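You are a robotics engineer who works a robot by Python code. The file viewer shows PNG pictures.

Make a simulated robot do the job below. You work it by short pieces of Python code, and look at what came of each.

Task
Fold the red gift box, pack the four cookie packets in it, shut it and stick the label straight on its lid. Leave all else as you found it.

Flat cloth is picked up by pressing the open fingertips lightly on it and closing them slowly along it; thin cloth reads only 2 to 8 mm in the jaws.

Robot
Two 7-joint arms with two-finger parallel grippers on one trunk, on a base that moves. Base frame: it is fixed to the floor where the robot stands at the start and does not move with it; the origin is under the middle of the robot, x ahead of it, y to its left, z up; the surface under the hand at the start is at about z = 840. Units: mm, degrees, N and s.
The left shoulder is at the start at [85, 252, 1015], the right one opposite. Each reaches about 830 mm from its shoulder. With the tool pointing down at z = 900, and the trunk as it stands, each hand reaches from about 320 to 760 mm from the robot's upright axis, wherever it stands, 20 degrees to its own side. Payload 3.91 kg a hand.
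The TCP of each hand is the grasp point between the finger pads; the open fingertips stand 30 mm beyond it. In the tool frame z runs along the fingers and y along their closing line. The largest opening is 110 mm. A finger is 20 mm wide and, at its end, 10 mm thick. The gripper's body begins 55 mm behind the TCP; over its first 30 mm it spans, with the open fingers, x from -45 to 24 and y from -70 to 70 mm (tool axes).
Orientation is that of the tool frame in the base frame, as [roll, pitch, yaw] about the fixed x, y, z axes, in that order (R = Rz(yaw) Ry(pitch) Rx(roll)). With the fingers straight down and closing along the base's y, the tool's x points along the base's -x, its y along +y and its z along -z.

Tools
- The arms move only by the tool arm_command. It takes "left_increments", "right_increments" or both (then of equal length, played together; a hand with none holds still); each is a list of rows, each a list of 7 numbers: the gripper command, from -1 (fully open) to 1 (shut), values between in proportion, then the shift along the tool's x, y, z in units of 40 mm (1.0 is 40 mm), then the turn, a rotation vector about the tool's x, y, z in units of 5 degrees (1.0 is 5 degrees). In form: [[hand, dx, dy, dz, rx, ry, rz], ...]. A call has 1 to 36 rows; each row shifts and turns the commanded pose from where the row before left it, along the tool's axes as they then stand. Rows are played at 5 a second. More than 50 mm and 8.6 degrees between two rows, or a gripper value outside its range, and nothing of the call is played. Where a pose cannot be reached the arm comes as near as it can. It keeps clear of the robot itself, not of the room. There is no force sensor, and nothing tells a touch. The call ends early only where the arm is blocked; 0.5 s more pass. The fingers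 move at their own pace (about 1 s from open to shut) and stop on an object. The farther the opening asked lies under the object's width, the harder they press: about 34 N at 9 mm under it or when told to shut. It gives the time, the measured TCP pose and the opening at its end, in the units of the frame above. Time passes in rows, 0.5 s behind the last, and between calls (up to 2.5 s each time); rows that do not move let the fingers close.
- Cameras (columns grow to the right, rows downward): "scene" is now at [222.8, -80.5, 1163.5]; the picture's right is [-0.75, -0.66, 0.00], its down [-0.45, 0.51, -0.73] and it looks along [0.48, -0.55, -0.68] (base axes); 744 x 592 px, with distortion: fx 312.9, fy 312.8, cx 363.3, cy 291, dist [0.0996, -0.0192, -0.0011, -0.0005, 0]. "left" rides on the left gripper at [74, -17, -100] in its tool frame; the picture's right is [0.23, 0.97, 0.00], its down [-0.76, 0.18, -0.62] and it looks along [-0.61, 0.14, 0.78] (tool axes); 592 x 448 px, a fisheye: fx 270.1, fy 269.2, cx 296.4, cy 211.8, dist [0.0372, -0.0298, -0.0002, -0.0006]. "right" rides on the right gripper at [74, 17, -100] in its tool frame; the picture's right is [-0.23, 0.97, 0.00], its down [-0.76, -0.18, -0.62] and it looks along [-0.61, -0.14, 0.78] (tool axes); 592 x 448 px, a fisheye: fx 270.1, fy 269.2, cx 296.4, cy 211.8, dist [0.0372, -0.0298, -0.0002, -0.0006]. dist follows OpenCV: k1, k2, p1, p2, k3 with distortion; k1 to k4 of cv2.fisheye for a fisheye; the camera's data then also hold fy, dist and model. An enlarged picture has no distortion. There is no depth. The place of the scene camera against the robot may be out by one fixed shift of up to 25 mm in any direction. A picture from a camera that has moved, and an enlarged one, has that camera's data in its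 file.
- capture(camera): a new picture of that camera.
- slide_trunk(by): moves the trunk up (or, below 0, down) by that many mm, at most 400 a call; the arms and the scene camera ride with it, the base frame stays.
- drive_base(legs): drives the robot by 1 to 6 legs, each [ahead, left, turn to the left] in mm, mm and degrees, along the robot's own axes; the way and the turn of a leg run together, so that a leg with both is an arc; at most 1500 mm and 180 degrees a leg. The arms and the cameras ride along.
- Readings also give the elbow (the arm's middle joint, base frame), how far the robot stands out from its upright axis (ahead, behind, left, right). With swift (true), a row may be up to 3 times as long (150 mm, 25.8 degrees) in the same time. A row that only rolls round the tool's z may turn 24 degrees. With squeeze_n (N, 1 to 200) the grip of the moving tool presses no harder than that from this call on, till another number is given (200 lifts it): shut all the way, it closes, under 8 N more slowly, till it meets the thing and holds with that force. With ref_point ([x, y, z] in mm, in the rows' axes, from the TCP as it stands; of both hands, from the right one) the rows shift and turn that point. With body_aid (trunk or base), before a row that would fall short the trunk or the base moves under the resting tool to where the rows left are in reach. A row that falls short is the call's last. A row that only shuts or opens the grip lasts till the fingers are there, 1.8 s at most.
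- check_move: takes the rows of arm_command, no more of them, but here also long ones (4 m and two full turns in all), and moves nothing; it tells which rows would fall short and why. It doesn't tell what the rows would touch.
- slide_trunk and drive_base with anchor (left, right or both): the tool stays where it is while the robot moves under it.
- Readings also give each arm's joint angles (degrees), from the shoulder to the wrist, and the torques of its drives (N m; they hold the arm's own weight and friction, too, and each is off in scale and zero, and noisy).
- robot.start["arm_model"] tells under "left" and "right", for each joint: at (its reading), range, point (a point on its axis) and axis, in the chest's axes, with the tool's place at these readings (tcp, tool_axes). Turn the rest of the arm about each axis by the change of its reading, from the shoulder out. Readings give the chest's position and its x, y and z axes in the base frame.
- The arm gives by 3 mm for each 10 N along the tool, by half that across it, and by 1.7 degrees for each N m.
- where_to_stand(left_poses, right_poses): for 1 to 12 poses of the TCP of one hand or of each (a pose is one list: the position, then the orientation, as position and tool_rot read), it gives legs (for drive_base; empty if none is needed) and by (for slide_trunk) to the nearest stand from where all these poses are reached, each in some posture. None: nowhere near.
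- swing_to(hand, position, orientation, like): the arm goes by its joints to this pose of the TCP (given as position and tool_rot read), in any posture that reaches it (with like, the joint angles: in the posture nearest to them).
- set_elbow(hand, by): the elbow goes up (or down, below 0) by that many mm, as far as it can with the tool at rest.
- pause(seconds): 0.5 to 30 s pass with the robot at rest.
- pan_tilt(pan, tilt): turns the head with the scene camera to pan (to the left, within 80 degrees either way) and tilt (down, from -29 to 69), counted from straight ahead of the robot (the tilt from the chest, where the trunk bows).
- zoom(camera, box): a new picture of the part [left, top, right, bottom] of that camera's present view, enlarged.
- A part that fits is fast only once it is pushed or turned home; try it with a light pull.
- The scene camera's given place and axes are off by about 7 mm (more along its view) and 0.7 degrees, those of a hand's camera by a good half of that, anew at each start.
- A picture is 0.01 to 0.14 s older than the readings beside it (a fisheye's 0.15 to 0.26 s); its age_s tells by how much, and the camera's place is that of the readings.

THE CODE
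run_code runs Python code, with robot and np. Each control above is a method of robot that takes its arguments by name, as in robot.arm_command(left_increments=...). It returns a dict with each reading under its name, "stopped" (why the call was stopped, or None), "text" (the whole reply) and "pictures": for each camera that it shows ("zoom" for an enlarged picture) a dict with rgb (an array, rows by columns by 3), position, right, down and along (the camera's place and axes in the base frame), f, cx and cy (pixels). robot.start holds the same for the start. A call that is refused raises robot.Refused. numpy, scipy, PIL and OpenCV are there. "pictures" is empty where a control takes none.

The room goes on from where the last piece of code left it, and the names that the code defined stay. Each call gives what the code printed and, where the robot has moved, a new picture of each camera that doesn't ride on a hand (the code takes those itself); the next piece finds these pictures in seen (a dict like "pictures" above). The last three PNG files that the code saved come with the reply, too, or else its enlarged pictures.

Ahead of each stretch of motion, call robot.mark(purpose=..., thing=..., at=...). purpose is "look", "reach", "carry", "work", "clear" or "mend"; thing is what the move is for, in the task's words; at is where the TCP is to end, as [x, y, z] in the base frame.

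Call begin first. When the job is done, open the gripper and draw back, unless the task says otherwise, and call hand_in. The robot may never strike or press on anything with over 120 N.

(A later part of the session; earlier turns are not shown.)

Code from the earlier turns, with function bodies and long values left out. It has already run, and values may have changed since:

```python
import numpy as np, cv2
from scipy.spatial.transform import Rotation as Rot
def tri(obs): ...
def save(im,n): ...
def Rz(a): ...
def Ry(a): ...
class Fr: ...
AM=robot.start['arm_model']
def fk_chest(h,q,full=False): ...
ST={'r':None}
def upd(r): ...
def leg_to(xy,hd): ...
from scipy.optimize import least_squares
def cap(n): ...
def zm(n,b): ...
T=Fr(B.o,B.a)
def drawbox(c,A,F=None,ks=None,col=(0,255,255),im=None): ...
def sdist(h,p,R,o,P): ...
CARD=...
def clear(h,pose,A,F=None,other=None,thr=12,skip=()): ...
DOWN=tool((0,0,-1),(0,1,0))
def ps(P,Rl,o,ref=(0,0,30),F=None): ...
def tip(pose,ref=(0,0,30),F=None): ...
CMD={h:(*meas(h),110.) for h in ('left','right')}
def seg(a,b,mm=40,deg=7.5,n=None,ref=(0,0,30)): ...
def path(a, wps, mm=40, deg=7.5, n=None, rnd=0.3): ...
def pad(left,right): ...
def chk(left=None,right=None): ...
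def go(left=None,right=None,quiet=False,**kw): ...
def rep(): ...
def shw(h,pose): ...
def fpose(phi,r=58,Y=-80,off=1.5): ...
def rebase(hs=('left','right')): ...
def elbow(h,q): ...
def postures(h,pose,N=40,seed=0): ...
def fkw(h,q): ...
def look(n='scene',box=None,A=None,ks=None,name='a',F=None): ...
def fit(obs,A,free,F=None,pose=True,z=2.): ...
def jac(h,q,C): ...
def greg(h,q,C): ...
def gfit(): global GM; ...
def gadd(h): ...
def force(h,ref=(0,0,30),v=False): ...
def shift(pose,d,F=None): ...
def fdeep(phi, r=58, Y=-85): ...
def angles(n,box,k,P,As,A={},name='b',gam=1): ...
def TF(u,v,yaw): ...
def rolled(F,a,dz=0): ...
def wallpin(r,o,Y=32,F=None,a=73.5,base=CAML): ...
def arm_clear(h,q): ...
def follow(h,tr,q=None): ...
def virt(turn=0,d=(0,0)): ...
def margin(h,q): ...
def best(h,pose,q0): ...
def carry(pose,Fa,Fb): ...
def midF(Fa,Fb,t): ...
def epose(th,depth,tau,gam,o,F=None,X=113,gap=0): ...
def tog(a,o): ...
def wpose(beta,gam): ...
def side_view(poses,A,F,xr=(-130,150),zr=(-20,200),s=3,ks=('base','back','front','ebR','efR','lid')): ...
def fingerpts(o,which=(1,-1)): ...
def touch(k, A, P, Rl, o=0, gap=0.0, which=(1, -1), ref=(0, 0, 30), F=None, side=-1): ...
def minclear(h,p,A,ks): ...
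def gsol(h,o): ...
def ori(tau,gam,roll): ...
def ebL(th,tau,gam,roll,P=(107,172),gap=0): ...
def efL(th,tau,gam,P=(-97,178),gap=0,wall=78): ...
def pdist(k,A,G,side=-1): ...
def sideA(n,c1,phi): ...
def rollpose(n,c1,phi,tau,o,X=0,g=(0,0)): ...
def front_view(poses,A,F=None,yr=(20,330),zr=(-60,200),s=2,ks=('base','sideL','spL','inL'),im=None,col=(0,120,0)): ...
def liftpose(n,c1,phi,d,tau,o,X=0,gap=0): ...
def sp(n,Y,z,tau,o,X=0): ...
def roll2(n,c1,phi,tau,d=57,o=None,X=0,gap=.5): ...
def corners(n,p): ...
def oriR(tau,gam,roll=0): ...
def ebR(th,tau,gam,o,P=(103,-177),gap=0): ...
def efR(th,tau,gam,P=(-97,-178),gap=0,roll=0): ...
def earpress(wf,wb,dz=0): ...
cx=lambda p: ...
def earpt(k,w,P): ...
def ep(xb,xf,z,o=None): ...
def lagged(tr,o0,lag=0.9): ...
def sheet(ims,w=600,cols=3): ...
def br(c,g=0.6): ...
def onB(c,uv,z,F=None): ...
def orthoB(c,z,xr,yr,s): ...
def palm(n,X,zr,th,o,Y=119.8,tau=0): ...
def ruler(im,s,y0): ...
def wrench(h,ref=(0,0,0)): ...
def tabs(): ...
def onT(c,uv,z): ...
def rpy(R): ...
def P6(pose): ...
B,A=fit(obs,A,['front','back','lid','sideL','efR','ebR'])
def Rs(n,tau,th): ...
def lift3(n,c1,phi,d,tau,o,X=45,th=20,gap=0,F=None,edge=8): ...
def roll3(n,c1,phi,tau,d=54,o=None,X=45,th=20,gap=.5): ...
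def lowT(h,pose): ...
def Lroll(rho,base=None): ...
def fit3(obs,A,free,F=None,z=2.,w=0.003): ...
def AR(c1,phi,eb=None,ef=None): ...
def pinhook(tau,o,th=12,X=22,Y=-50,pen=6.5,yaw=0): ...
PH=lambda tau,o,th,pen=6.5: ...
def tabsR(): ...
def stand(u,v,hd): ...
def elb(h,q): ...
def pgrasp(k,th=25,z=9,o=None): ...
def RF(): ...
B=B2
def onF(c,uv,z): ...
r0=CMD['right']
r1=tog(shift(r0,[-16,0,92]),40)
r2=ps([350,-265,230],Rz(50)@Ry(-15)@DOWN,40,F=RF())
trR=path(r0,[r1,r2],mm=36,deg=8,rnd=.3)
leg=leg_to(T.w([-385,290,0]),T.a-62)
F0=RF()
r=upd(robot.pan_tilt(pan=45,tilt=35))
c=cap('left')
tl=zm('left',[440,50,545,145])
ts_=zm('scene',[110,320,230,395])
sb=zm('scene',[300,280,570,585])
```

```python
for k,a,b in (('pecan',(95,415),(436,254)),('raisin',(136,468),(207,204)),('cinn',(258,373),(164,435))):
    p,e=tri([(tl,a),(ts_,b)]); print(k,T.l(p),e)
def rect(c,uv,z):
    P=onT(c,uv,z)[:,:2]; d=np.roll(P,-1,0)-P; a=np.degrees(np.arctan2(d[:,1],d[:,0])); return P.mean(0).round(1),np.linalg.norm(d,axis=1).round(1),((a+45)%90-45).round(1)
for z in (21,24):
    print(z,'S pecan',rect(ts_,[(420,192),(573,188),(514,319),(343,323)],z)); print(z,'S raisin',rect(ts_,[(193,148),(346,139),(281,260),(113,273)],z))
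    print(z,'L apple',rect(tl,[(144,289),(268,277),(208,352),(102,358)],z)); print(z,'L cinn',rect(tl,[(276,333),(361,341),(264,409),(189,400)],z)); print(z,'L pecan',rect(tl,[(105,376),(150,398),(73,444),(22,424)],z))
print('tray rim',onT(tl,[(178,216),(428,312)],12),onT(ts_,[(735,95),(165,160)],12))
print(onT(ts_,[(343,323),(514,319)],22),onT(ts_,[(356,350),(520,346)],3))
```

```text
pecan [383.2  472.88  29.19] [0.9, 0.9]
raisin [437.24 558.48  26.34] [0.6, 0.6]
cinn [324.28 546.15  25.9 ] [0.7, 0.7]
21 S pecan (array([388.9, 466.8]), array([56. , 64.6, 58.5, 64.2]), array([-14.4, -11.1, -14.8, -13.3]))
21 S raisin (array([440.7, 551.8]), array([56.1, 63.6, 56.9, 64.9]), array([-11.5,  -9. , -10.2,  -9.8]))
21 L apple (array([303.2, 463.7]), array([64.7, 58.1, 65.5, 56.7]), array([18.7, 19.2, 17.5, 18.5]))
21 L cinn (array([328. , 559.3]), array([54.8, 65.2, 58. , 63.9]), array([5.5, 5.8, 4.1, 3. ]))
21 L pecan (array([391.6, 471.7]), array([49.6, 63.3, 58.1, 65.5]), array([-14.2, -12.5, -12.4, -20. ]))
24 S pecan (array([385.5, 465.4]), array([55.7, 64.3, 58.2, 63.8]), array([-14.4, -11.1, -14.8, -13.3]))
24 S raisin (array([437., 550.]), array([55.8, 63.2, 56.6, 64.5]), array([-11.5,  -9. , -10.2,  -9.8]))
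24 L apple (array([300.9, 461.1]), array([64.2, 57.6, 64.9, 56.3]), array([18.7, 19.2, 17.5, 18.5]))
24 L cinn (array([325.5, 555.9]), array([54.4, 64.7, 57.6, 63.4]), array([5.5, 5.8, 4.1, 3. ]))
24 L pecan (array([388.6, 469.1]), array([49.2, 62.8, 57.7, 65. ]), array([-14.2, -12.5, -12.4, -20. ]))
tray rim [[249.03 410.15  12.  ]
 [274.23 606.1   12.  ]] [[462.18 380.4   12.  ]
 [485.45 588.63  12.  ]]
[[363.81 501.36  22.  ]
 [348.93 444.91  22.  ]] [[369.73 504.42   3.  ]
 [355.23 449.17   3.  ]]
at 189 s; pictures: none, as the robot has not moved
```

```python
PKT={'apple':(299,461,18,65),'pecan':(384,466,-13,56),'cinn':(323,554,4.5,56),'raisin':(436,550,-10,56)}
def pgr(k,th=16,z=12,o=None,dz=0):
    u,v,a,w=PKT[k]; return ps([u,v,z+dz],Rz(a)@Ry(-th)@DOWN,o or w+18,ref=(0,0,26),F=T)
def preview(h,tr,step=1):
    for a,(q,e) in list(zip(tr,follow(h,tr)))[::step]:
        print(tip(a,F=T).round(),q.round().astype(int).tolist(),'elb',elb(h,q).round(),'armclr',round(arm_clear(h,q)),'hand-card',round(min(sdist(h,*a,T.w(CARD)).values())),clear(h,a,A,thr=15))
w1=ps([265,340,290],Rz(10)@Ry(-26)@DOWN,82,F=T); hv=pgr('apple',dz=105)
trL=path(CMD['left'],[w1,hv],mm=42,deg=8,rnd=.35)
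preview('left',trL); r=chk(trL+[pgr('apple')],None)
```

```text
[166. 171. 328.] [153, 73, -120, 134, -102, 108, -71] elb [164. 460. 474.] armclr 118 hand-card 142 []
[186. 206. 320.] [155, 82, -120, 135, -104, 111, -76] elb [161. 495. 440.] armclr 99 hand-card 134 []
[207. 241. 312.] [156, 90, -119, 134, -107, 114, -82] elb [153. 525. 404.] armclr 76 hand-card 125 []
[227. 275. 304.] [143, 97, -104, 132, -108, 115, -88] elb [139. 553. 379.] armclr 59 hand-card 109 []
[246. 309. 292.] [142, 103, -103, 130, -111, 115, -94] elb [123. 576. 357.] armclr 40 hand-card 99 []
[262. 341. 272.] [141, 109, -103, 128, -113, 114, -99] elb [104. 597. 338.] armclr 22 hand-card 94 []
[273. 369. 245.] [140, 114, -104, 126, -115, 111, -103] elb [ 85. 615. 322.] armclr 1 hand-card 88 []
[280. 393. 213.] [138, 119, -106, 124, -118, 106, -106] elb [ 65. 629. 308.] armclr -16 hand-card 84 []
[287. 416. 179.] [137, 123, -109, 121, -120, 102, -109] elb [ 47. 641. 298.] armclr -23 hand-card 84 []
[293. 439. 146.] [137, 126, -111, 117, -121, 98, -112] elb [ 33. 649. 289.] armclr -26 hand-card 88 []
[300. 461. 113.] [136, 128, -114, 113, -122, 93, -115] elb [ 21. 654. 282.] armclr -32 hand-card 101 []
12 rows: every row is in reach
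at 189 s; pictures: scene
```

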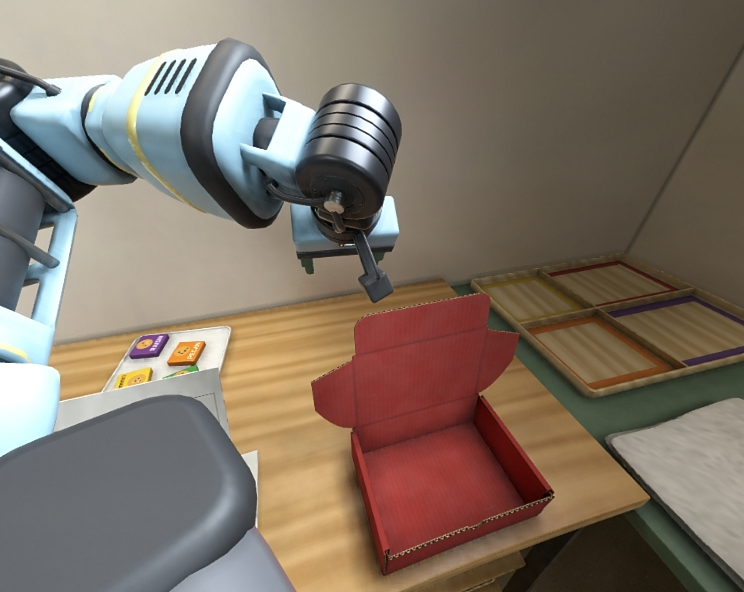

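```python
def ikel(h,pose,q0,zel):
    r=ST['r']; C=np.array(r['chest axes']).T; c=np.array(r['chest position']); rg=np.array(AM[h]['range'])
    def f(q):
        P,RR=fk_chest(h,q); return np.r_[C@P+c-pose[0],np.degrees(Rot.from_matrix((C@RR).T@pose[1]).as_rotvec())*3,(q-q0)*0.005,(elb(h,q)[2]-zel)*0.05]
    s=least_squares(f,np.clip(q0,rg[:,0]+.01,rg[:,1]-.01),bounds=(rg[:,0],rg[:,1])); return s.x,np.linalg.norm(s.fun[:6])
SL={'apple':(42,-50),'pecan':(39,50),'cinn':(-26,-50),'raisin':(-30,50)}
def pplace(k,th=16,z=12,o=None,dz=0):
    X,Y=SL[k]; return ps([X,Y,z+dz],Ry(-th)@DOWN,o or 50,ref=(0,0,26))
V1=ps([235,330,300],Rz(0)@Ry(-30)@DOWN,50,F=T); V2=ps([20,195,300],Rz(-10)@Ry(-28)@DOWN,50,F=T)
def tobox(k): return path(pgr(k),[pgr(k,dz=130),V1,V2,pplace(k,dz=150),pplace(k)],mm=45,deg=8,rnd=.35)
def totray(k0,k): return path(pplace(k0),[pplace(k0,dz=150),V2,V1,pgr(k,dz=130),pgr(k)],mm=45,deg=8,rnd=.35)
qc=np.array(ST['r']['left_joint angles'])
for zel in (440,480,510):
    q,e=ikel('left',pgr('apple'),qc,zel); print(zel,q.round(),round(e,1),elb('left',q).round(),round(arm_clear('left',q)))
    ks=['apple','pecan','cinn','raisin']
    for i,k in enumerate(ks):
        for nm,tr in (('to box',tobox(k)),)+((('to tray',totray(k,ks[i+1])),) if i<3 else ()):
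            out=follow('left',tr,q); q=out[-1][0]
            print('  ',k,nm,len(tr),'minclr',round(min(arm_clear('left',x) for x,e in out)),'minmargin',round(min(margin('left',x).min() for x,e in out)),'maxerr',round(max(e for x,e in out),1),'end',q.round().astype(int).tolist(),elb('left',q).round())
```

```text
440 [  66.  110.  -99.  106. -113.   42.  -88.] 0.0 [ 99. 605. 439.] 66
   apple to box 22 minclr 77 minmargin 0 maxerr 31.3 end [-66, 147, 48, 108, -106, 57, -39] [129. 213. 424.]
   apple to tray 23 minclr 15 minmargin 0 maxerr 25.7 end [-56, 67, 50, 84, -104, 54, -153] [ 80. 624. 337.]
   pecan to box 21 minclr 17 minmargin 0 maxerr 26.6 end [-66, 144, 43, 122, -115, 65, -26] [138. 227. 420.]
   pecan to tray 22 minclr -32 minmargin 0 maxerr 26.5 end [-57, 49, 57, 95, -115, 61, -140] [ -2. 677. 312.]
   cinn to box 24 minclr -16 minmargin 0 maxerr 58.3 end [-66, 147, 50, 115, -109, 56, -32] [128. 212. 425.]
   cinn to tray 25 minclr 17 minmargin 0 maxerr 41.6 end [-52, 70, 46, 62, -90, 52, -172] [ 94. 609. 335.]
   raisin to box 23 minclr 21 minmargin 0 maxerr 27.2 end [-66, 147, 45, 128, -116, 63, -18] [129. 213. 423.]
480 [  31.  110.  -75.  106. -110.   30.  -81.] 0.0 [122. 560. 478.] 83
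   apple to box 22 minclr 96 minmargin 0 maxerr 31.3 end [-66, 147, 48, 108, -106, 57, -39] [129. 213. 424.]
   apple to tray 23 minclr 15 minmargin 0 maxerr 25.7 end [-56, 67, 50, 84, -104, 54, -153] [ 80. 624. 337.]
   pecan to box 21 minclr 17 minmargin 0 maxerr 26.6 end [-66, 144, 43, 122, -115, 65, -26] [138. 227. 420.]
   pecan to tray 22 minclr -32 minmargin 0 maxerr 26.5 end [-57, 49, 57, 95, -115, 61, -140] [ -2. 677. 312.]
   cinn to box 24 minclr -16 minmargin 0 maxerr 58.3 end [-66, 147, 50, 115, -109, 56, -32] [128. 212. 425.]
   cinn to tray 25 minclr 17 minmargin 0 maxerr 41.6 end [-52, 70, 46, 62, -90, 52, -172] [ 94. 609. 335.]
   raisin to box 23 minclr 21 minmargin 0 maxerr 27.2 end [-66, 147, 45, 128, -116, 63, -18] [129. 213. 423.]
510 [  -1.  116.  -57.  106. -112.   17.  -67.] 0.0 [143. 497. 507.] 94
   apple to box 22 minclr 98 minmargin 0 maxerr 31.3 end [-66, 147, 48, 108, -106, 57, -39] [129. 213. 424.]
   apple to tray 23 minclr 15 minmargin 0 maxerr 25.7 end [-56, 67, 50, 84, -104, 54, -153] [ 80. 624. 337.]
   pecan to box 21 minclr 17 minmargin 0 maxerr 26.6 end [-66, 144, 43, 122, -115, 65, -26] [138. 227. 420.]
   pecan to tray 22 minclr -32 minmargin 0 maxerr 26.5 end [-57, 49, 57, 95, -115, 61, -140] [ -2. 677. 312.]
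   cinn to box 24 minclr -16 minmargin 0 maxerr 58.3 end [-66, 147, 50, 115, -109, 56, -32] [128. 212. 425.]
   cinn to tray 25 minclr 17 minmargin 0 maxerr 41.6 end [-52, 70, 46, 62, -90, 52, -172] [ 94. 609. 335.]
   raisin to box 23 minclr 21 minmargin 0 maxerr 27.2 end [-66, 147, 45, 128, -116, 63, -18] [129. 213. 423.]
at 189 s; pictures: none, as the robot has not moved
```

```python
def ikel(h,pose,q0,zel,q2max=80):
    r=ST['r']; C=np.array(r['chest axes']).T; c=np.array(r['chest position']); rg=np.array(AM[h]['range']).copy(); rg[1,1]=q2max
    def f(q):
        P,RR=fk_chest(h,q); return np.r_[C@P+c-pose[0],np.degrees(Rot.from_matrix((C@RR).T@pose[1]).as_rotvec())*3,(q-q0)*0.005,(elb(h,q)[2]-zel)*0.05]
    s=least_squares(f,np.clip(q0,rg[:,0]+.01,rg[:,1]-.01),bounds=(rg[:,0],rg[:,1])); return s.x,np.linalg.norm(s.fun[:6])
def simpack(q,ks=('apple','pecan','cinn','raisin'),v=True):
    for i,k in enumerate(ks):
        for nm,tr in (('to box',tobox(k)),)+((('to tray',totray(k,ks[i+1])),) if i<3 else ()):
            out=follow('left',tr,q); q=out[-1][0]
            print('  ',k,nm,len(tr),'clr',round(min(arm_clear('left',x) for x,e in out)),'margin',round(min(margin('left',x).min() for x,e in out)),'err',round(max(e for x,e in out),1),q.round().astype(int).tolist(),elb('left',q).round())
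r_keep=ST['r']
for hd in (-45,-35):
    ST['r']=r_keep; ST['r']=stand(-386,294,hd)
    for k in ('apple','raisin'):
        for zel in (380,420,470):
            q,e=ikel('left',pgr(k,20),qc,zel); print(hd,k,round(shw('left',pgr(k,20))),zel,q.round(),round(e,1),elb('left',q).round(),round(arm_clear('left',q)))
    q,e=ikel('left',pgr('apple'),qc,430); simpack(q)
ST['r']=r_keep
```

```text
-45 apple 455 380 [ 125.   80. -147.   99. -117.   55.  -85.] 9.9 [ 93. 630. 395.] 44
-45 apple 455 420 [ 125.   80. -147.   99. -117.   55.  -85.] 9.9 [ 93. 630. 395.] 44
-45 apple 455 470 [ 125.   80. -147.   99. -116.   55.  -85.] 9.9 [ 93. 630. 395.] 44
-45 raisin 592 380 [ 109.   76. -140.   57.  -64.   35. -172.] 0.0 [106. 608. 379.] 57
-45 raisin 592 420 [ 111.   75. -142.   57.  -63.   35. -172.] 0.5 [106. 606. 381.] 58
-45 raisin 592 470 [ 112.   75. -145.   57.  -62.   34. -172.] 1.0 [107. 605. 383.] 60
   apple to box 22 clr 41 margin 6 err 0.0 [104, 7, -121, 83, -101, 68, -54] [ 58. 231. 375.]
   apple to tray 23 clr 64 margin 6 err 0.0 [115, 77, -138, 75, -86, 41, -149] [104. 611. 388.]
   pecan to box 21 clr 39 margin 6 err 0.0 [104, 22, -122, 107, -112, 71, -43] [106. 300. 379.]
   pecan to tray 22 clr 4 margin 3 err 0.0 [132, 98, -144, 90, -108, 53, -129] [ 32. 700. 356.]
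   cinn to box 24 clr 5 margin 6 err 0.0 [101, 3, -118, 87, -104, 73, -45] [ 39. 212. 364.]
   cinn to tray 25 clr 28 margin 0 err 0.4 [79, 77, -94, 51, -79, 49, -172] [100. 612. 345.]
   raisin to box 23 clr -33 margin 0 err 0.0 [84, 21, -100, 111, -124, 93, -42] [ 88. 308. 277.]
-35 apple 486 380 [ 106.   68. -124.   93. -115.   55.  -89.] 0.0 [ 71. 646. 380.] 26
-35 apple 486 420 [ 120.   61. -147.   93. -109.   46.  -85.] 0.0 [ 84. 620. 418.] 46
-35 apple 486 470 [ 120.   61. -147.   93. -109.   46.  -85.] 0.1 [ 84. 620. 418.] 46
-35 raisin 616 380 [  89.   61. -106.   45.  -77.   45. -172.] 1.2 [ 83. 611. 338.] 16
-35 raisin 616 420 [  92.   61. -112.   45.  -74.   43. -172.] 1.7 [ 85. 610. 343.] 22
-35 raisin 616 470 [  94.   60. -116.   46.  -71.   42. -172.] 2.3 [ 86. 608. 348.] 27
   apple to box 22 clr 67 margin 0 err 0.0 [107, -9, -129, 71, -89, 60, -63] [  3. 237. 391.]
   apple to tray 23 clr 59 margin 6 err 0.0 [109, 58, -136, 64, -74, 40, -155] [ 94. 595. 388.]
   pecan to box 21 clr 68 margin 9 err 0.0 [111, 5, -130, 97, -102, 60, -48] [ 55. 299. 417.]
   pecan to tray 22 clr 38 margin 0 err 0.0 [122, 73, -147, 83, -94, 41, -126] [ 52. 677. 404.]
   cinn to box 24 clr 48 margin 1 err 0.0 [106, -13, -126, 77, -93, 64, -53] [-13. 223. 388.]
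   cinn to tray 25 clr -4 margin 0 err 6.3 [80, 59, -85, 41, -90, 54, -172] [ 82. 604. 316.]
   raisin to box 23 clr -40 margin 0 err 1.7 [86, 11, -101, 103, -123, 91, -49] [ 56. 333. 283.]
at 189 s; pictures: none, as the robot has not moved
```

```python
def simswing(h,qa,qb,o=50,n=12):
    r=ST['r']; C=np.array(r['chest axes']).T; c=np.array(r['chest position']); out=[]
    for t in np.linspace(0,1,n+1):
        q=qa*(1-t)+qb*t; P,RR=fk_chest(h,q); out.append(((C@P+c,C@RR,o),q))
    return out
def high(k,z=315,th=24):
    u,v,a,w=PKT[k]; return ps([u*.6+120,v*.6+150,z],Rz(a*.5)@Ry(-th)@DOWN,50,F=T)
for k in ('apple','raisin','cinn'):
  for zel in (420,460):
    q,e=ikel('left',pgr(k),np.array([50,110,-90,100,-110,40,-90.]),zel,q2max=147)
    tr=path(pgr(k),[pgr(k,dz=100),high(k)],mm=40); out=follow('left',tr,q)
    print(k,zel,q.round(),round(e,1),'clr',[round(arm_clear('left',x)) for x,e in out][::2],out[-1][0].round(),round(out[-1][1],1),elb('left',out[-1][0]).round())
    hb=ps([SL[k][0]-20,SL[k][1]+10,315],Ry(-35)@DOWN,50)
    qb,e=ikel('left',hb,np.array([140,30,-115,125,-105,100,-30.]),500)
    dn=follow('left',path(hb,[pplace(k,dz=110),pplace(k)],mm=40),qb)
    print('    box',qb.round(),round(e,1),'->',dn[-1][0].round(),round(min(margin('left',x).min() for x,e in dn)),round(min(arm_clear('left',x) for x,e in dn)))
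    sw=simswing('left',out[-1][0],qb); print('    swing',[tip(p,F=T).round().astype(int).tolist() for p,x in sw][::2],round(min(arm_clear('left',x) for p,x in sw)),sum([clear('left',p,A,thr=25) for p,x in sw],[]))
```

```text
apple 420 [  80.  111. -108.  106. -114.   47.  -91.] 0.0 clr [64, 91, 121, 142] [  81.  125.  -57.  117.  -94.   87. -113.] 0.0 [ 30. 659. 472.]
    box [125.  28. -96. 112. -93. 115. -41.] 0.0 -> [  94.   34. -108.  101. -115.   81.  -44.] 4 40
    swing [[299, 427, 315], [280, 325, 266], [240, 225, 245], [185, 138, 247], [122, 71, 263], [56, 24, 288], [-6, -5, 315]] 71 ['tuck/tip:2', 'tuck/fing:3', 'tuck/tip:4']
apple 460 [  49.  109.  -87.  106. -111.   36.  -85.] 0.0 clr [87, 116, 153, 186] [  54.  138.  -51.  117.  -81.   64. -114.] 0.0 [ -5. 624. 579.]
    box [125.  28. -96. 112. -93. 115. -41.] 0.0 -> [  94.   34. -108.  101. -115.   81.  -44.] 4 40
    swing [[299, 427, 315], [271, 357, 228], [226, 261, 182], [168, 164, 179], [107, 86, 206], [49, 30, 254], [-6, -5, 315]] 62 ['tuck/cam:17', 'tuck/cam:20', 'tuck/fing:21', 'tuck/body:8', 'lid/tip:0', 'lid/fing:24', 'tuck/tip:-3', 'tuck/fing:-8', 'tuck/body:16', 'tuck/tip:9', 'tuck/fing:16']
raisin 420 [ 117.  107. -132.   62.  -82.   47. -172.] 2.7 clr [40, 48, 57, 65, 72] [ 107.  117.  -70.   96. -103.   93. -147.] 0.0 [ 59. 649. 396.]
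    box [130.  26. -92. 132. -75. 115. -16.] 0.1 -> [  95.   35. -115.  124. -120.   84.  -22.] 4 39
    swing [[382, 480, 315], [344, 316, 311], [264, 189, 316], [163, 109, 322], [63, 73, 324], [-20, 73, 320], [-78, 95, 315]] 70 []
raisin 460 [ 113.  106. -131.   62.  -80.   45. -172.] 3.2 clr [41, 50, 59, 67, 74] [ 106.  117.  -69.   96. -102.   93. -147.] 0.0 [ 58. 650. 398.]
    box [130.  26. -92. 132. -75. 115. -16.] 0.1 -> [  95.   35. -115.  124. -120.   84.  -22.] 4 39
    swing [[382, 480, 315], [343, 316, 309], [263, 189, 313], [163, 109, 320], [62, 73, 323], [-21, 74, 320], [-78, 95, 315]] 71 []
cinn 420 [  86.  118. -116.   95. -100.   37. -130.] 0.0 clr [58, 92, 129, 167] [  76.  135.  -61.  112.  -87.   74. -131.] 0.0 [-15. 673. 505.]
    box [127.  18. -95. 111. -86. 115. -31.] 0.1 -> [  95.   26. -110.  104. -113.   82.  -34.] 4 60
    swing [[314, 482, 315], [292, 356, 243], [240, 230, 216], [166, 126, 223], [83, 54, 249], [1, 13, 282], [-74, -5, 315]] 69 ['lid/tip:21', 'tuck/tip:2', 'tuck/fing:-2', 'tuck/tip:17', 'tuck/fing:22']
cinn 460 [  62.  114. -105.   95.  -91.   25. -128.] 0.0 clr [85, 118, 156, 189] [  57.  142.  -61.  112.  -76.   57. -134.] 0.0 [-32. 638. 582.]
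    box [127.  18. -95. 111. -86. 115. -31.] 0.1 -> [  95.   26. -110.  104. -113.   82.  -34.] 4 60
    swing [[314, 482, 315], [280, 379, 210], [220, 255, 165], [145, 145, 170], [66, 66, 206], [-7, 18, 257], [-74, -5, 315]] 61 ['tuck/cam:16', 'tuck/body:25', 'tuck/cam:21', 'lid/tip:-4', 'lid/fing:4', 'tuck/tip:-4', 'tuck/fing:-8', 'tuck/body:-5', 'tuck/hous:23']
at 189 s; pictures: none, as the robot has not moved
```

```python
TH={'apple':4,'cinn':4,'pecan':15,'raisin':18}
SL={'apple':(-25,-52),'cinn':(-29,52),'pecan':(39,-52),'raisin':(41,52)}
def pgr(k,z=12,o=None,dz=0,th=None):
    u,v,a,w=PKT[k]; return ps([u,v,z+dz],Rz(a)@Ry(-(TH[k] if th is None else th))@DOWN,o or w+18,ref=(0,0,26),F=T)
def pplace(k,z=12,o=None,dz=0,th=None):
    X,Y=SL[k]; return ps([X,Y,z+dz],Ry(-(TH[k] if th is None else th))@DOWN,o or 50,ref=(0,0,26))
def mkV(th1,th2,z): return ps([255,335,z-25],Rz(-5)@Ry(-th1)@DOWN,50,F=T),ps([10,215,z],Rz(-20)@Ry(-th2)@DOWN,50,F=T)
def simpack(q,ks=('pecan','raisin','apple','cinn'),first=None):
    res=[]
    if first: out=follow('left',first,q); q=out[-1][0]; res.append((round(min(arm_clear('left',x) for x,e in out)),round(max(e for x,e in out))))
    for i,k in enumerate(ks):
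        for nm,tr in (('to box',tobox(k)),)+((('to tray',totray(k,ks[i+1])),) if i<3 else ()):
            out=follow('left',tr,q); q=out[-1][0]
            res.append((round(min(arm_clear('left',x) for x,e in out)),round(max(e for x,e in out))))
    return res
def raised(r,dz=25,dp=4):
    r=dict(r); C=np.array(r['chest axes']).T; r['chest position']=(np.array(r['chest position'])+[0,0,dz]-8*np.r_[C[:2,0],0]).tolist(); r['chest axes']=(C@Ry(-dp)).T.tolist(); return r
import time; t0=time.time()
for hd,v in ((-45,294),(-40,294),(-45,200),(-52,200)):
    ST['r']=r_keep; ST['r']=raised(stand(-386,v,hd))
    V1,V2=mkV(32,34,290)
    p0=(*fkw('left',qc),80)
    first=path(p0,[V1,pgr('pecan',dz=130),pgr('pecan')],mm=45,deg=8,rnd=.35)
    print(hd,v,round(shw('left',pgr('raisin'))),simpack(qc,first=first),round(time.time()-t0))
ST['r']=r_keep
```

```text
-45 294 610 [(80, 0), (75, 11), (28, 10), (-46, 12), (-27, 12), (-12, 11), (-8, 10), (-59, 11)] 11
-40 294 621 [(69, 0), (65, 0), (12, 4), (-53, 0), (-37, 0), (-4, 0), (-4, 0), (-57, 0)] 22
-45 200 632 [(43, 0), (60, 54), (3, 55), (-37, 57), (-58, 57), (-57, 55), (0, 56), (70, 59)] 35
-52 200 624 [(-58, 8), (-43, 73), (-25, 75), (-18, 76), (-6, 77), (91, 73), (-17, 75), (-3, 78)] 48
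at 189 s; pictures: none, as the robot has not moved
```

```python
from scipy.spatial import cKDTree
CT=cKDTree(T.w(CARD))
class Arm:
    def __init__(s,h,r):
        m=AM[h]; s.a=np.array([np.array(a)/np.linalg.norm(a) for a in m['axis']]); s.p=np.array(m['point'],float); s.at=np.array(m['at']); s.tcp=np.array(m['tcp']); s.ta=np.array(m['tool_axes']).T; s.rg=np.array(m['range'],float)
        s.K=[np.array([[0,-a[2],a[1]],[a[2],0,-a[0]],[-a[1],a[0],0]]) for a in s.a]; s.K2=[k@k for k in s.K]; s.C=np.array(r['chest axes']).T; s.c=np.array(r['chest position'])
    def fk(s,q):
        R=s.C; t=s.c; P=np.zeros((7,3)); Ax=np.zeros((7,3)); d=np.radians(q-s.at); I=np.eye(3)
        for i in range(7):
            P[i]=R@s.p[i]+t; Ax[i]=R@s.a[i]; R=R@(I+np.sin(d[i])*s.K[i]+(1-np.cos(d[i]))*s.K2[i]); t=P[i]-R@s.p[i]
        return R@s.tcp+t,R@s.ta,P,Ax
    def step(s,q,pose,it=4):
        for _ in range(it):
            p,R,P,Ax=s.fk(q); E=pose[1]@R.T; w=np.array([E[2,1]-E[1,2],E[0,2]-E[2,0],E[1,0]-E[0,1]])/2
            e=np.r_[(pose[0]-p)/200,w]; J=np.vstack([np.cross(Ax,p-P).T/200,Ax.T]); W=np.ones(7)
            for _ in range(2):
                dq=np.degrees(W*(J.T@np.linalg.solve((J*W)@J.T+1e-4*np.eye(6),e))); bad=((q+dq<s.rg[:,0])|(q+dq>s.rg[:,1]))&(W>.5)
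                if not bad.any(): break
                W[bad]=1e-3
            q=np.clip(q+np.clip(dq,-15,15),s.rg[:,0],s.rg[:,1])
        return q,np.linalg.norm(e)*200,P
    def run(s,q,tr):
        out=[]
        for p in tr:
            q,e,P=s.step(q,p); S=np.vstack([np.linspace(P[1],P[3],9),np.linspace(P[3],P[5],8)])
            out.append((q,e,CT.query(S)[0].min()-62,np.minimum(q-s.rg[:,0],s.rg[:,1]-q).min(),T.l(P[3])))
        return out
def mkV(a,b,c,d,z=245): return ps([250,320,z-15],Rz(b)@Ry(-a)@DOWN,50,F=T),ps([20,215,z],Rz(d)@Ry(-c)@DOWN,50,F=T)
def tobox(k): return path(pgr(k),[pgr(k,dz=90),V1,V2,pplace(k,dz=130),pplace(k)],mm=45,deg=8,rnd=.35)
def totray(k0,k): return path(pplace(k0),[pplace(k0,dz=130),V2,V1,pgr(k,dz=90),pgr(k)],mm=45,deg=8,rnd=.35)
def allpaths(ks):
    P=[]
    for i,k in enumerate(ks): P+=[tobox(k)]+([totray(k,ks[i+1])] if i<3 else [])
    return P
ks=('pecan','raisin','apple','cinn')
for vv in ((30,-5,30,-15),(40,0,42,0),(35,20,35,10)):
    V1,V2=mkV(*vv); PP=allpaths(ks)
    for hd,v in ((-62,294),(-52,294),(-45,294),(-45,360),(-38,360)):
        ST['r']=r_keep; ST['r']=raised(stand(-386,v,hd)); am=Arm('left',ST['r']); ST['r']=r_keep
        p,R,_,_=am.fk(qc); q=qc; res=[]
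        for tr in [path((p,R,80),[V1,pgr(ks[0],dz=90),pgr(ks[0])],mm=45,deg=8,rnd=.35)]+PP:
            o=am.run(q,tr); q=o[-1][0]; res.append((round(min(x[2] for x in o)),round(min(x[3] for x in o))))
        print(vv,hd,v,res)
```

```text
(30, -5, 30, -15) -62 294 [(-49, 5), (-36, 0), (-55, 0), (32, 0), (18, 0), (25, 0), (-14, 0), (4, 0)]
(30, -5, 30, -15) -52 294 [(40, 3), (57, 0), (33, 0), (-33, 0), (-14, 0), (-6, 0), (4, 0), (-43, 0)]
(30, -5, 30, -15) -45 294 [(83, 5), (87, 0), (32, 0), (-50, 0), (-26, 0), (-11, 0), (-6, 0), (-59, 0)]
(30, -5, 30, -15) -45 360 [(83, 12), (69, 10), (70, 6), (56, 2), (79, 3), (80, 2), (79, 0), (53, 0)]
(30, -5, 30, -15) -38 360 [(64, 14), (85, 6), (46, 2), (56, 6), (77, 8), (92, 6), (76, 1), (64, 0)]
(40, 0, 42, 0) -62 294 [(-40, 2), (-27, 0), (-25, 0), (51, 0), (-56, 0), (-56, 0), (-53, 0), (-36, 0)]
(40, 0, 42, 0) -52 294 [(35, 4), (52, 0), (28, 0), (24, 0), (43, 0), (44, 0), (25, 0), (26, 0)]
(40, 0, 42, 0) -45 294 [(85, 4), (73, 0), (32, 0), (4, 0), (28, 0), (28, 0), (44, 0), (11, 0)]
(40, 0, 42, 0) -45 360 [(85, 10), (60, 7), (72, 2), (41, 1), (65, 4), (65, 2), (76, 0), (34, 0)]
(40, 0, 42, 0) -38 360 [(66, 13), (74, 7), (48, 1), (48, 0), (71, 5), (76, 2), (76, 0), (46, 1)]
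(35, 20, 35, 10) -62 294 [(-36, 3), (-22, 0), (-19, 0), (22, 0), (-56, 0), (-49, 0), (-54, 0), (-35, 0)]
(35, 20, 35, 10) -52 294 [(49, 5), (62, 1), (46, 0), (11, 0), (31, 0), (25, 1), (40, 1), (4, 0)]
(35, 20, 35, 10) -45 294 [(83, 6), (79, 3), (32, 0), (-9, 2), (17, 2), (14, 3), (29, 3), (-15, 4)]
(35, 20, 35, 10) -45 360 [(83, 13), (64, 10), (69, 6), (48, 3), (72, 6), (70, 5), (79, 0), (45, 1)]
(35, 20, 35, 10) -38 360 [(63, 15), (82, 7), (45, 2), (51, 6), (74, 10), (87, 7), (74, 3), (56, 1)]
at 189 s; pictures: none, as the robot has not moved
```

```python
V1,V2=mkV(32,0,30,-15,z=240); PP=allpaths(ks)
for hd,v in ((-46,365),(-50,400)):
    ST['r']=r_keep; ST['r']=raised(stand(-386,v,hd)); am=Arm('left',ST['r']); ST['r']=r_keep
    p,R,_,_=am.fk(qc); q=qc; print(hd,v,'start tip',tip((p,R),F=T).round())
    for tr in [path((p,R,80),[pgr(ks[0],dz=170,th=28),pgr(ks[0],dz=90),pgr(ks[0])],mm=45,deg=8,rnd=.35)]+PP:
        o=am.run(q,tr); q=o[-1][0]; Q=np.array([x[0] for x in o])
        print('  ',len(tr),round(min(x[2] for x in o)),Q.min(0).round().astype(int).tolist(),Q.max(0).round().astype(int).tolist(),o[-1][4].round())
print([ (round(min(sdist('left',*p,T.w(CARD)).values())),clear('left',p,A,thr=22)) for p in PP[0]])
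```

```text
-46 365 start tip [168. 362. 387.]
   11 89 [105, 65, -141, 69, -117, 37, -144] [150, 87, -122, 131, -79, 101, -76] [129. 616. 411.]
   21 76 [93, -6, -144, 54, -113, 43, -142] [139, 73, -118, 133, -83, 78, -51] [ -8. 253. 365.]
   23 75 [99, -4, -147, 53, -114, 34, -166] [141, 79, -118, 133, -60, 77, -50] [125. 625. 394.]
   21 53 [100, 9, -145, 59, -114, 39, -161] [139, 79, -121, 133, -67, 79, -47] [ 59. 308. 401.]
   18 77 [105, 11, -144, 83, -112, 47, -104] [138, 74, -121, 133, -82, 79, -48] [125. 630. 426.]
   20 78 [93, -6, -145, 58, -111, 55, -104] [140, 73, -115, 133, -80, 77, -50] [ -9. 252. 366.]
   22 79 [98, -4, -147, 63, -111, 47, -134] [143, 87, -115, 133, -79, 76, -50] [102. 682. 418.]
   20 50 [98, 10, -146, 82, -113, 57, -132] [138, 87, -115, 133, -85, 80, -48] [ 62. 312. 391.]
-50 400 start tip [167. 359. 387.]
   11 92 [108, 67, -143, 72, -118, 37, -138] [150, 89, -122, 132, -82, 102, -76] [142. 628. 415.]
   21 75 [91, -7, -145, 45, -113, 44, -137] [139, 75, -118, 130, -86, 79, -50] [-24. 260. 355.]
   23 83 [97, -4, -147, 52, -114, 33, -158] [142, 83, -118, 130, -65, 78, -50] [137. 643. 403.]
   21 52 [100, 9, -147, 64, -114, 40, -154] [140, 83, -121, 130, -76, 79, -48] [ 54. 312. 399.]
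   18 75 [105, 11, -146, 85, -111, 47, -100] [139, 76, -122, 130, -84, 79, -48] [139. 640. 428.]
   20 77 [92, -7, -146, 49, -111, 55, -99] [140, 76, -115, 130, -79, 78, -50] [-24. 260. 357.]
   22 79 [97, -5, -147, 56, -111, 49, -128] [144, 91, -115, 130, -79, 77, -50] [114. 703. 415.]
   20 42 [96, 11, -145, 85, -113, 60, -127] [136, 91, -114, 131, -88, 83, -49] [ 59. 319. 383.]
[(191, []), (170, []), (140, []), (109, []), (81, []), (57, []), (35, ['CARD:35']), (13, ['CARD:13']), (36, ['CARD:36']), (35, ['CARD:35']), (20, ['CARD:20']), (41, []), (78, []), (113, []), (146, []), (182, []), (219, []), (252, []), (270, []), (270, []), (270, ['base/tip:5', 'sideR/body:15', 'spR/body:11', 'inR/body:11', 'TABLE:6'])]
at 189 s; pictures: none, as the robot has not moved
```

```python
robot.mark(purpose='reach',thing='cookie packets',at=pgr('pecan')[0].round().tolist())
r=upd(robot.slide_trunk(by=ST['r']['trunk travel left (down, up)'][1])); print(r['stopped'],r['chest position'],r['chest axes'])
r=upd(robot.drive_base(legs=[leg_to(T.w([-386,365,0]),T.a-46)])); print(r['stopped'],r['robot x, y, heading'],T.l([*r['robot x, y, heading'][:2],0]),r['stands out']); rebase(); rep()
c=cap('left'); save(br(c,.8),'a'); LF3=c
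```

```text
None [161.9, 34.7, 1263.4] [[0.2297, -0.9666, -0.1136], [0.9729, 0.2312, 0.0], [0.0263, -0.1106, 0.9935]]
None [184.1, 82.4, -60.9] [-386.13  362.74 -840.6 ] [438.0, 280.0, 608.0, 626.0]
left tip [197.38 322.51 364.16] err [0. 0. 0.] rot err 0.0 open 80.0 q [117.0, 66.0, -91.0, 128.0, -108.0, 115.0, -73.0] elbow [110. 631. 479.]
right tip [-311.54 -108.43  258.18] err [0. 0. 0.] rot err 0.0 open 39.7 q [72.0, 68.0, -52.0, 131.0, 91.0, -92.0, 10.0] elbow [-688. -121.  377.]
at 191 s; pictures: scene, a.png
```

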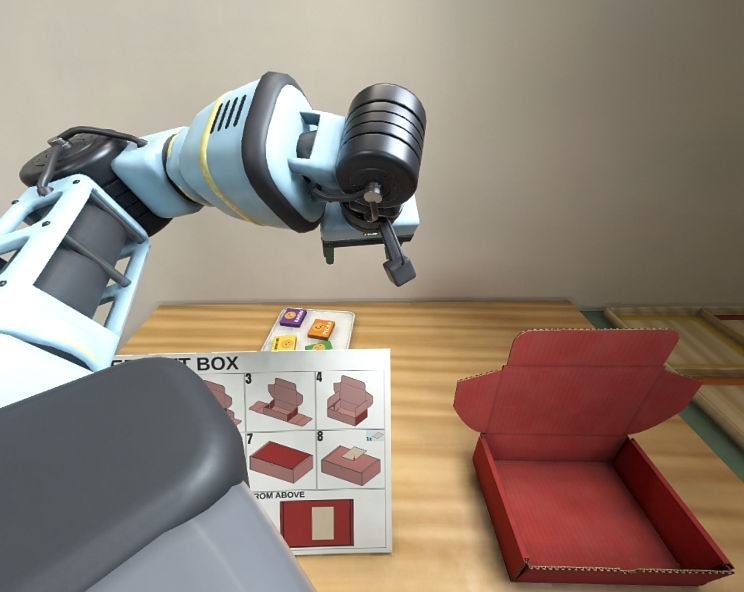

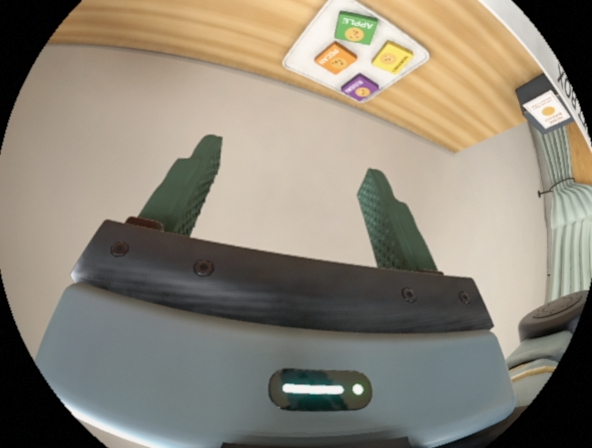

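```python
LB1=zm('left',[505,65,585,145]); save(br(LB1,.7),'a'); tl2=zm('left',[300,0,425,110]); save(tl2['rgb'],'b'); CF=zm('scene',[262,488,372,556]); save(CF['rgb'],'c'); print(T.l(LB1['position']))
```

```text
[ 36.52 320.4  423.06]
at 191 s; pictures: a.png, b.png, c.png
```

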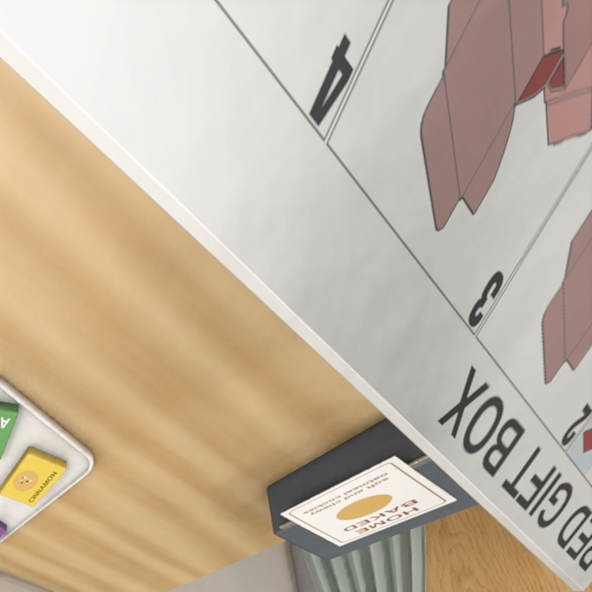

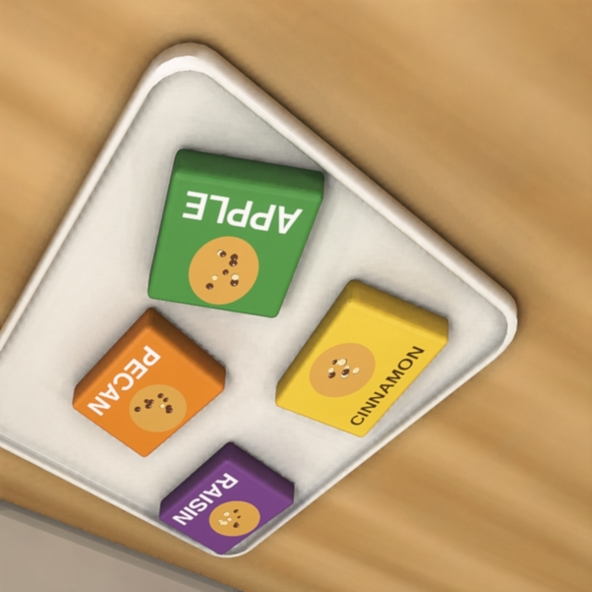

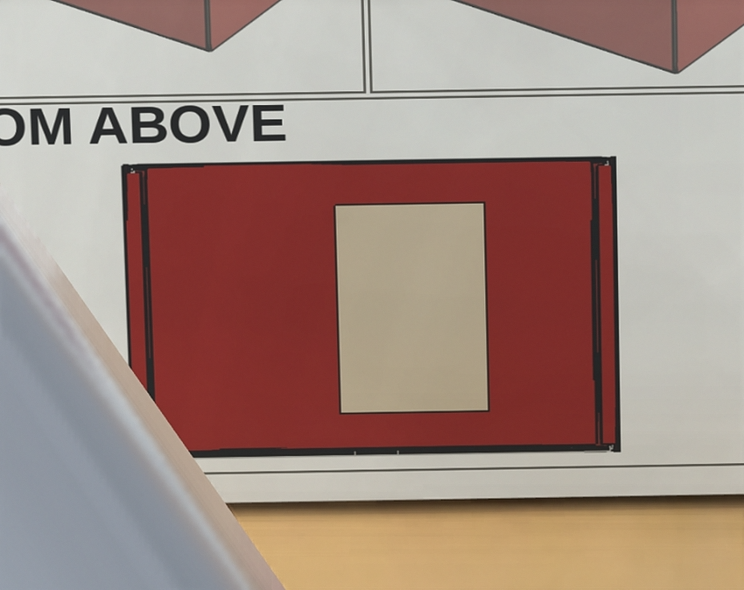

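```python
for k,a,b,c_ in (('pecan',(95,415),(436,254),(157,408)),('raisin',(136,468),(207,204),(234,518)),('cinn',(258,373),(164,435),(342,369))):
    p,e=tri([(tl,a),(tl2,c_)]); p2,e2=tri([(tl,a),(ts_,b),(tl2,c_)]); print(k,T.l(p),e,T.l(p2),e2)
p,e=tri([(tl,(171,334)),(tl2,(224,270))]); print('apple',T.l(p),e)
for z in (22,):
    print(rect(tl2,[(176,167),(325,190),(278,319),(148,298)],z),rect(tl2,[(350,297),(448,336),(364,437),(276,403)],z),rect(tl2,[(149,327),(225,387),(146,458),(73,401)],z),rect(tl2,[(229,460),(295,500),(226,556),(160,517)],z),sep='\n')
def prev(h,tr,q=None,step=1):
    am=Arm(h,ST['r']); o=am.run(np.array(ST['r'][h+'_joint angles']) if q is None else q,tr)
    for a,x in list(zip(tr,o))[::step]: print(tip(a,F=T).round(),x[0].round().astype(int).tolist(),'e',round(x[1]),'armclr',round(x[2]),'elb',x[4].round(),'card',round(min(sdist(h,*a,T.w(CARD)).values())),clear(h,a,A,thr=18))
    return o[-1][0]
trL=path(CMD['left'],[pgr('pecan',dz=190,th=27),pgr('pecan',dz=95)],mm=42,deg=8,rnd=.35)
q=prev('left',trL+seg(trL[-1],pgr('pecan'),n=2))
```

```text
pecan [389.07 477.19  25.64] [0.7, 0.7] [388.02 476.    25.76] [0.7, 2.0, 1.6]
raisin [444.1  564.71  21.51] [0.3, 0.3] [440.94 561.66  23.83] [0.2, 1.7, 1.5]
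cinn [327.46 549.92  23.18] [0.0, 0.0] [326.12 548.16  24.29] [0.4, 1.4, 1.0]
apple [312.8  468.63  20.69] [0.0, 0.0]
(array([302.3, 465.2]), array([64. , 58.6, 64.9, 58.1]), array([17.5, 18.2, 17.1, 17.4]))
(array([326.2, 558.6]), array([54.7, 65.4, 56.3, 64. ]), array([5.5, 6.9, 4.1, 5.5]))
(array([389. , 470.1]), array([54.6, 64.5, 58.3, 60.8]), array([-12.6, -12.2, -16.3, -15.6]))
(array([440.5, 556.4]), array([53.8, 64.6, 58.9, 62.3]), array([ -7.8,  -6.3, -10.1, -11. ]))
[197. 371. 343.] [115, 71, -92, 126, -112, 108, -81] e 0 armclr 132 elb [103. 658. 463.] card 118 []
[225. 385. 321.] [113, 76, -93, 124, -115, 102, -89] e 0 armclr 123 elb [ 95. 681. 451.] card 100 []
[253. 399. 300.] [111, 79, -95, 120, -116, 95, -96] e 0 armclr 115 elb [ 86. 699. 441.] card 90 []
[281. 413. 279.] [109, 82, -96, 116, -117, 88, -104] e 0 armclr 109 elb [ 80. 712. 434.] card 91 []
[309. 427. 257.] [108, 84, -97, 110, -116, 82, -112] e 0 armclr 105 elb [ 75. 719. 429.] card 103 []
[336. 441. 235.] [106, 84, -99, 104, -115, 75, -119] e 0 armclr 102 elb [ 74. 721. 426.] card 118 []
[362. 454. 211.] [104, 83, -100, 96, -111, 69, -127] e 0 armclr 100 elb [ 76. 717. 423.] card 135 []
[382. 464. 180.] [101, 81, -102, 88, -106, 64, -135] e 0 armclr 97 elb [ 83. 707. 420.] card 154 []
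[385. 466. 142.] [98, 78, -104, 81, -101, 62, -139] e 0 armclr 91 elb [ 92. 689. 415.] card 164 []
[385. 466. 103.] [94, 73, -106, 73, -95, 60, -144] e 0 armclr 84 elb [102. 667. 406.] card 177 []
[385. 466.  56.] [88, 70, -107, 70, -93, 53, -144] e 0 armclr 71 elb [107. 653. 391.] card 190 []
[385. 466.   8.] [82, 66, -108, 64, -91, 47, -145] e 0 armclr 54 elb [111. 635. 372.] card 173 ['TABLE:6']
at 191 s; pictures: none, as the robot has not moved
```

```python
PKT={'apple':(302,464,17.5,65),'pecan':(388,469,-13.5,56),'cinn':(326,557,5,56),'raisin':(440,555,-9.5,56)}
V1=ps([290,285,235],Rz(-5)@Ry(-32)@DOWN,50,F=T); V2=ps([35,190,262],Rz(-15)@Ry(-30)@DOWN,50,F=T)
PP=allpaths(ks); am=Arm('left',ST['r']); qc=np.array(ST['r']['left_joint angles'])
first=path(CMD['left'],[pgr('pecan',dz=190,th=27),pgr('pecan',dz=95)],mm=42,deg=8,rnd=.35)
q1=am.run(qc,first)[-1][0]
for zel in (None,430,450):
    q=q1 if zel is None else ikel('left',first[-1],q1,zel,q2max=147)[0]; print(zel,q.round(),elb('left',q).round())
    for tr in [seg(first[-1],pgr('pecan'),n=3)]+PP:
        o=am.run(q,tr); q=o[-1][0]; Q=np.array([x[0] for x in o])
        print('  ',len(tr),round(min(x[2] for x in o)),Q.min(0).round().astype(int).tolist(),Q.max(0).round().astype(int).tolist(),o[-1][4].round())
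print([ (round(min(sdist('left',*p,T.w(CARD)).values())),clear('left',p,A,thr=25)) for p in PP[0]])
```

```text
None [  94.   73. -106.   72.  -94.   60. -146.] [103. 666. 406.]
   3 53 [82, 66, -108, 63, -93, 47, -147] [90, 71, -107, 70, -89, 55, -146] [111. 633. 371.]
   21 53 [80, -5, -108, 46, -117, 52, -146] [109, 73, -98, 122, -92, 96, -63] [-27. 274. 322.]
   23 43 [78, -2, -109, 45, -117, 43, -166] [109, 77, -98, 122, -73, 96, -63] [109. 634. 360.]
   22 5 [85, 14, -112, 52, -116, 47, -162] [112, 77, -102, 123, -79, 94, -56] [ 56. 346. 343.]
   19 28 [89, 16, -115, 78, -116, 57, -107] [113, 75, -102, 123, -90, 94, -56] [107. 651. 388.]
   21 56 [81, -5, -114, 51, -115, 63, -106] [113, 75, -98, 122, -91, 93, -61] [-27. 273. 326.]
   23 60 [85, -3, -121, 57, -115, 53, -135] [114, 84, -98, 122, -82, 92, -60] [ 91. 691. 396.]
   21 8 [84, 14, -120, 77, -115, 60, -133] [115, 84, -102, 123, -86, 92, -55] [ 54. 344. 342.]
430 [ 109.   71. -127.   72.  -87.   54. -146.] [106. 657. 430.]
   3 73 [93, 64, -128, 63, -85, 41, -148] [104, 69, -128, 70, -80, 50, -146] [117. 619. 393.]
   21 73 [86, -7, -130, 46, -111, 47, -146] [126, 71, -113, 122, -83, 83, -59] [-30. 264. 347.]
   23 56 [87, -4, -133, 45, -111, 39, -169] [126, 75, -113, 122, -60, 82, -59] [114. 622. 374.]
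   22 52 [96, 8, -139, 52, -109, 42, -164] [131, 74, -121, 123, -68, 78, -51] [ 43. 317. 398.]
   19 75 [101, 10, -139, 78, -108, 49, -108] [131, 71, -121, 123, -80, 77, -52] [115. 630. 419.]
   21 83 [88, -7, -140, 51, -108, 55, -107] [132, 71, -114, 122, -80, 76, -58] [-32. 260. 358.]
   23 79 [93, -5, -146, 57, -107, 46, -137] [133, 81, -114, 122, -73, 75, -58] [100. 673. 419.]
   21 59 [96, 8, -146, 77, -107, 55, -134] [134, 81, -119, 123, -79, 75, -54] [ 42. 316. 401.]
450 [ 118.   68. -142.   72.  -80.   49. -146.] [109. 646. 450.]
   3 85 [99, 61, -142, 63, -78, 37, -150] [112, 66, -140, 70, -72, 45, -147] [121. 607. 406.]
   21 91 [90, -9, -147, 46, -106, 42, -147] [137, 66, -122, 122, -76, 72, -58] [-37. 257. 363.]
   23 61 [90, -6, -147, 45, -106, 37, -171] [137, 72, -122, 122, -54, 71, -58] [116. 617. 379.]
   22 64 [98, 6, -146, 52, -107, 40, -166] [135, 72, -125, 123, -62, 73, -50] [ 37. 310. 411.]
   19 87 [104, 8, -145, 78, -106, 47, -108] [136, 69, -125, 123, -77, 73, -51] [117. 623. 426.]
   21 91 [90, -8, -146, 51, -106, 53, -107] [137, 69, -118, 122, -76, 71, -58] [-35. 257. 365.]
   23 79 [95, -6, -147, 57, -105, 46, -137] [137, 81, -118, 122, -73, 70, -58] [100. 673. 419.]
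   21 59 [96, 8, -146, 77, -107, 55, -134] [134, 81, -119, 123, -79, 75, -54] [ 42. 316. 401.]
[(194, []), (175, []), (151, []), (127, []), (106, []), (88, []), (72, []), (51, []), (44, []), (67, []), (56, []), (61, []), (87, ['tuck/tip:10', 'tuck/fing:24']), (123, []), (153, ['lid/tip:25']), (186, []), (222, []), (253, []), (270, []), (270, ['spR/fing:24', 'inR/fing:24']), (270, ['base/tip:5', 'ebR/body:24', 'efR/body:25', 'sideR/body:15', 'spR/fing:23', 'spR/body:11', 'inR/fing:23', 'inR/body:11', 'TABLE:6'])]
at 191 s; pictures: none, as the robot has not moved
```

```python
robot.mark(purpose='reach',thing='cookie packet (pecan)',at=pgr('pecan')[0].round().tolist())
go(first,[CMD['right']])
e=T.l(ST['r']['left_elbow'])[2]
if e<425: r=upd(robot.set_elbow(hand='left',by=float(436-e))); print(r['stopped']); rep()
c=cap('left'); save(br(c,.85),'a'); t3=zm('left',[130,0,500,230]); save(t3['rgb'],'b'); print(T.l(c['position']))
```

```text
left tip [416.88 431.   104.98] err [-0.3  -2.62  1.79] rot err 0.4 open 73.7 q [95.0, 73.0, -108.0, 72.0, -93.0, 59.0, -146.0] elbow [103. 664. 409.]
right tip [-313.05 -109.3   256.68] err [-1.51 -0.93 -1.5 ] rot err 0.1 open 39.7 q [72.0, 68.0, -52.0, 131.0, 91.0, -92.0, 10.0] elbow [-685. -122.  379.]
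None
left tip [416.92 431.19 104.56] err [-0.23 -2.5   1.39] rot err 0.3 open 73.7 q [109.0, 70.0, -129.0, 72.0, -86.0, 53.0, -146.0] elbow [106. 656. 434.]
right tip [-313.03 -109.4   256.38] err [-1.49 -1.02 -1.8 ] rot err 0.1 open 39.7 q [72.0, 68.0, -52.0, 131.0, 90.0, -92.0, 10.0] elbow [-685. -122.  379.]
[285.02 477.58 211.84]
at 196 s; pictures: scene, a.png, b.png
```

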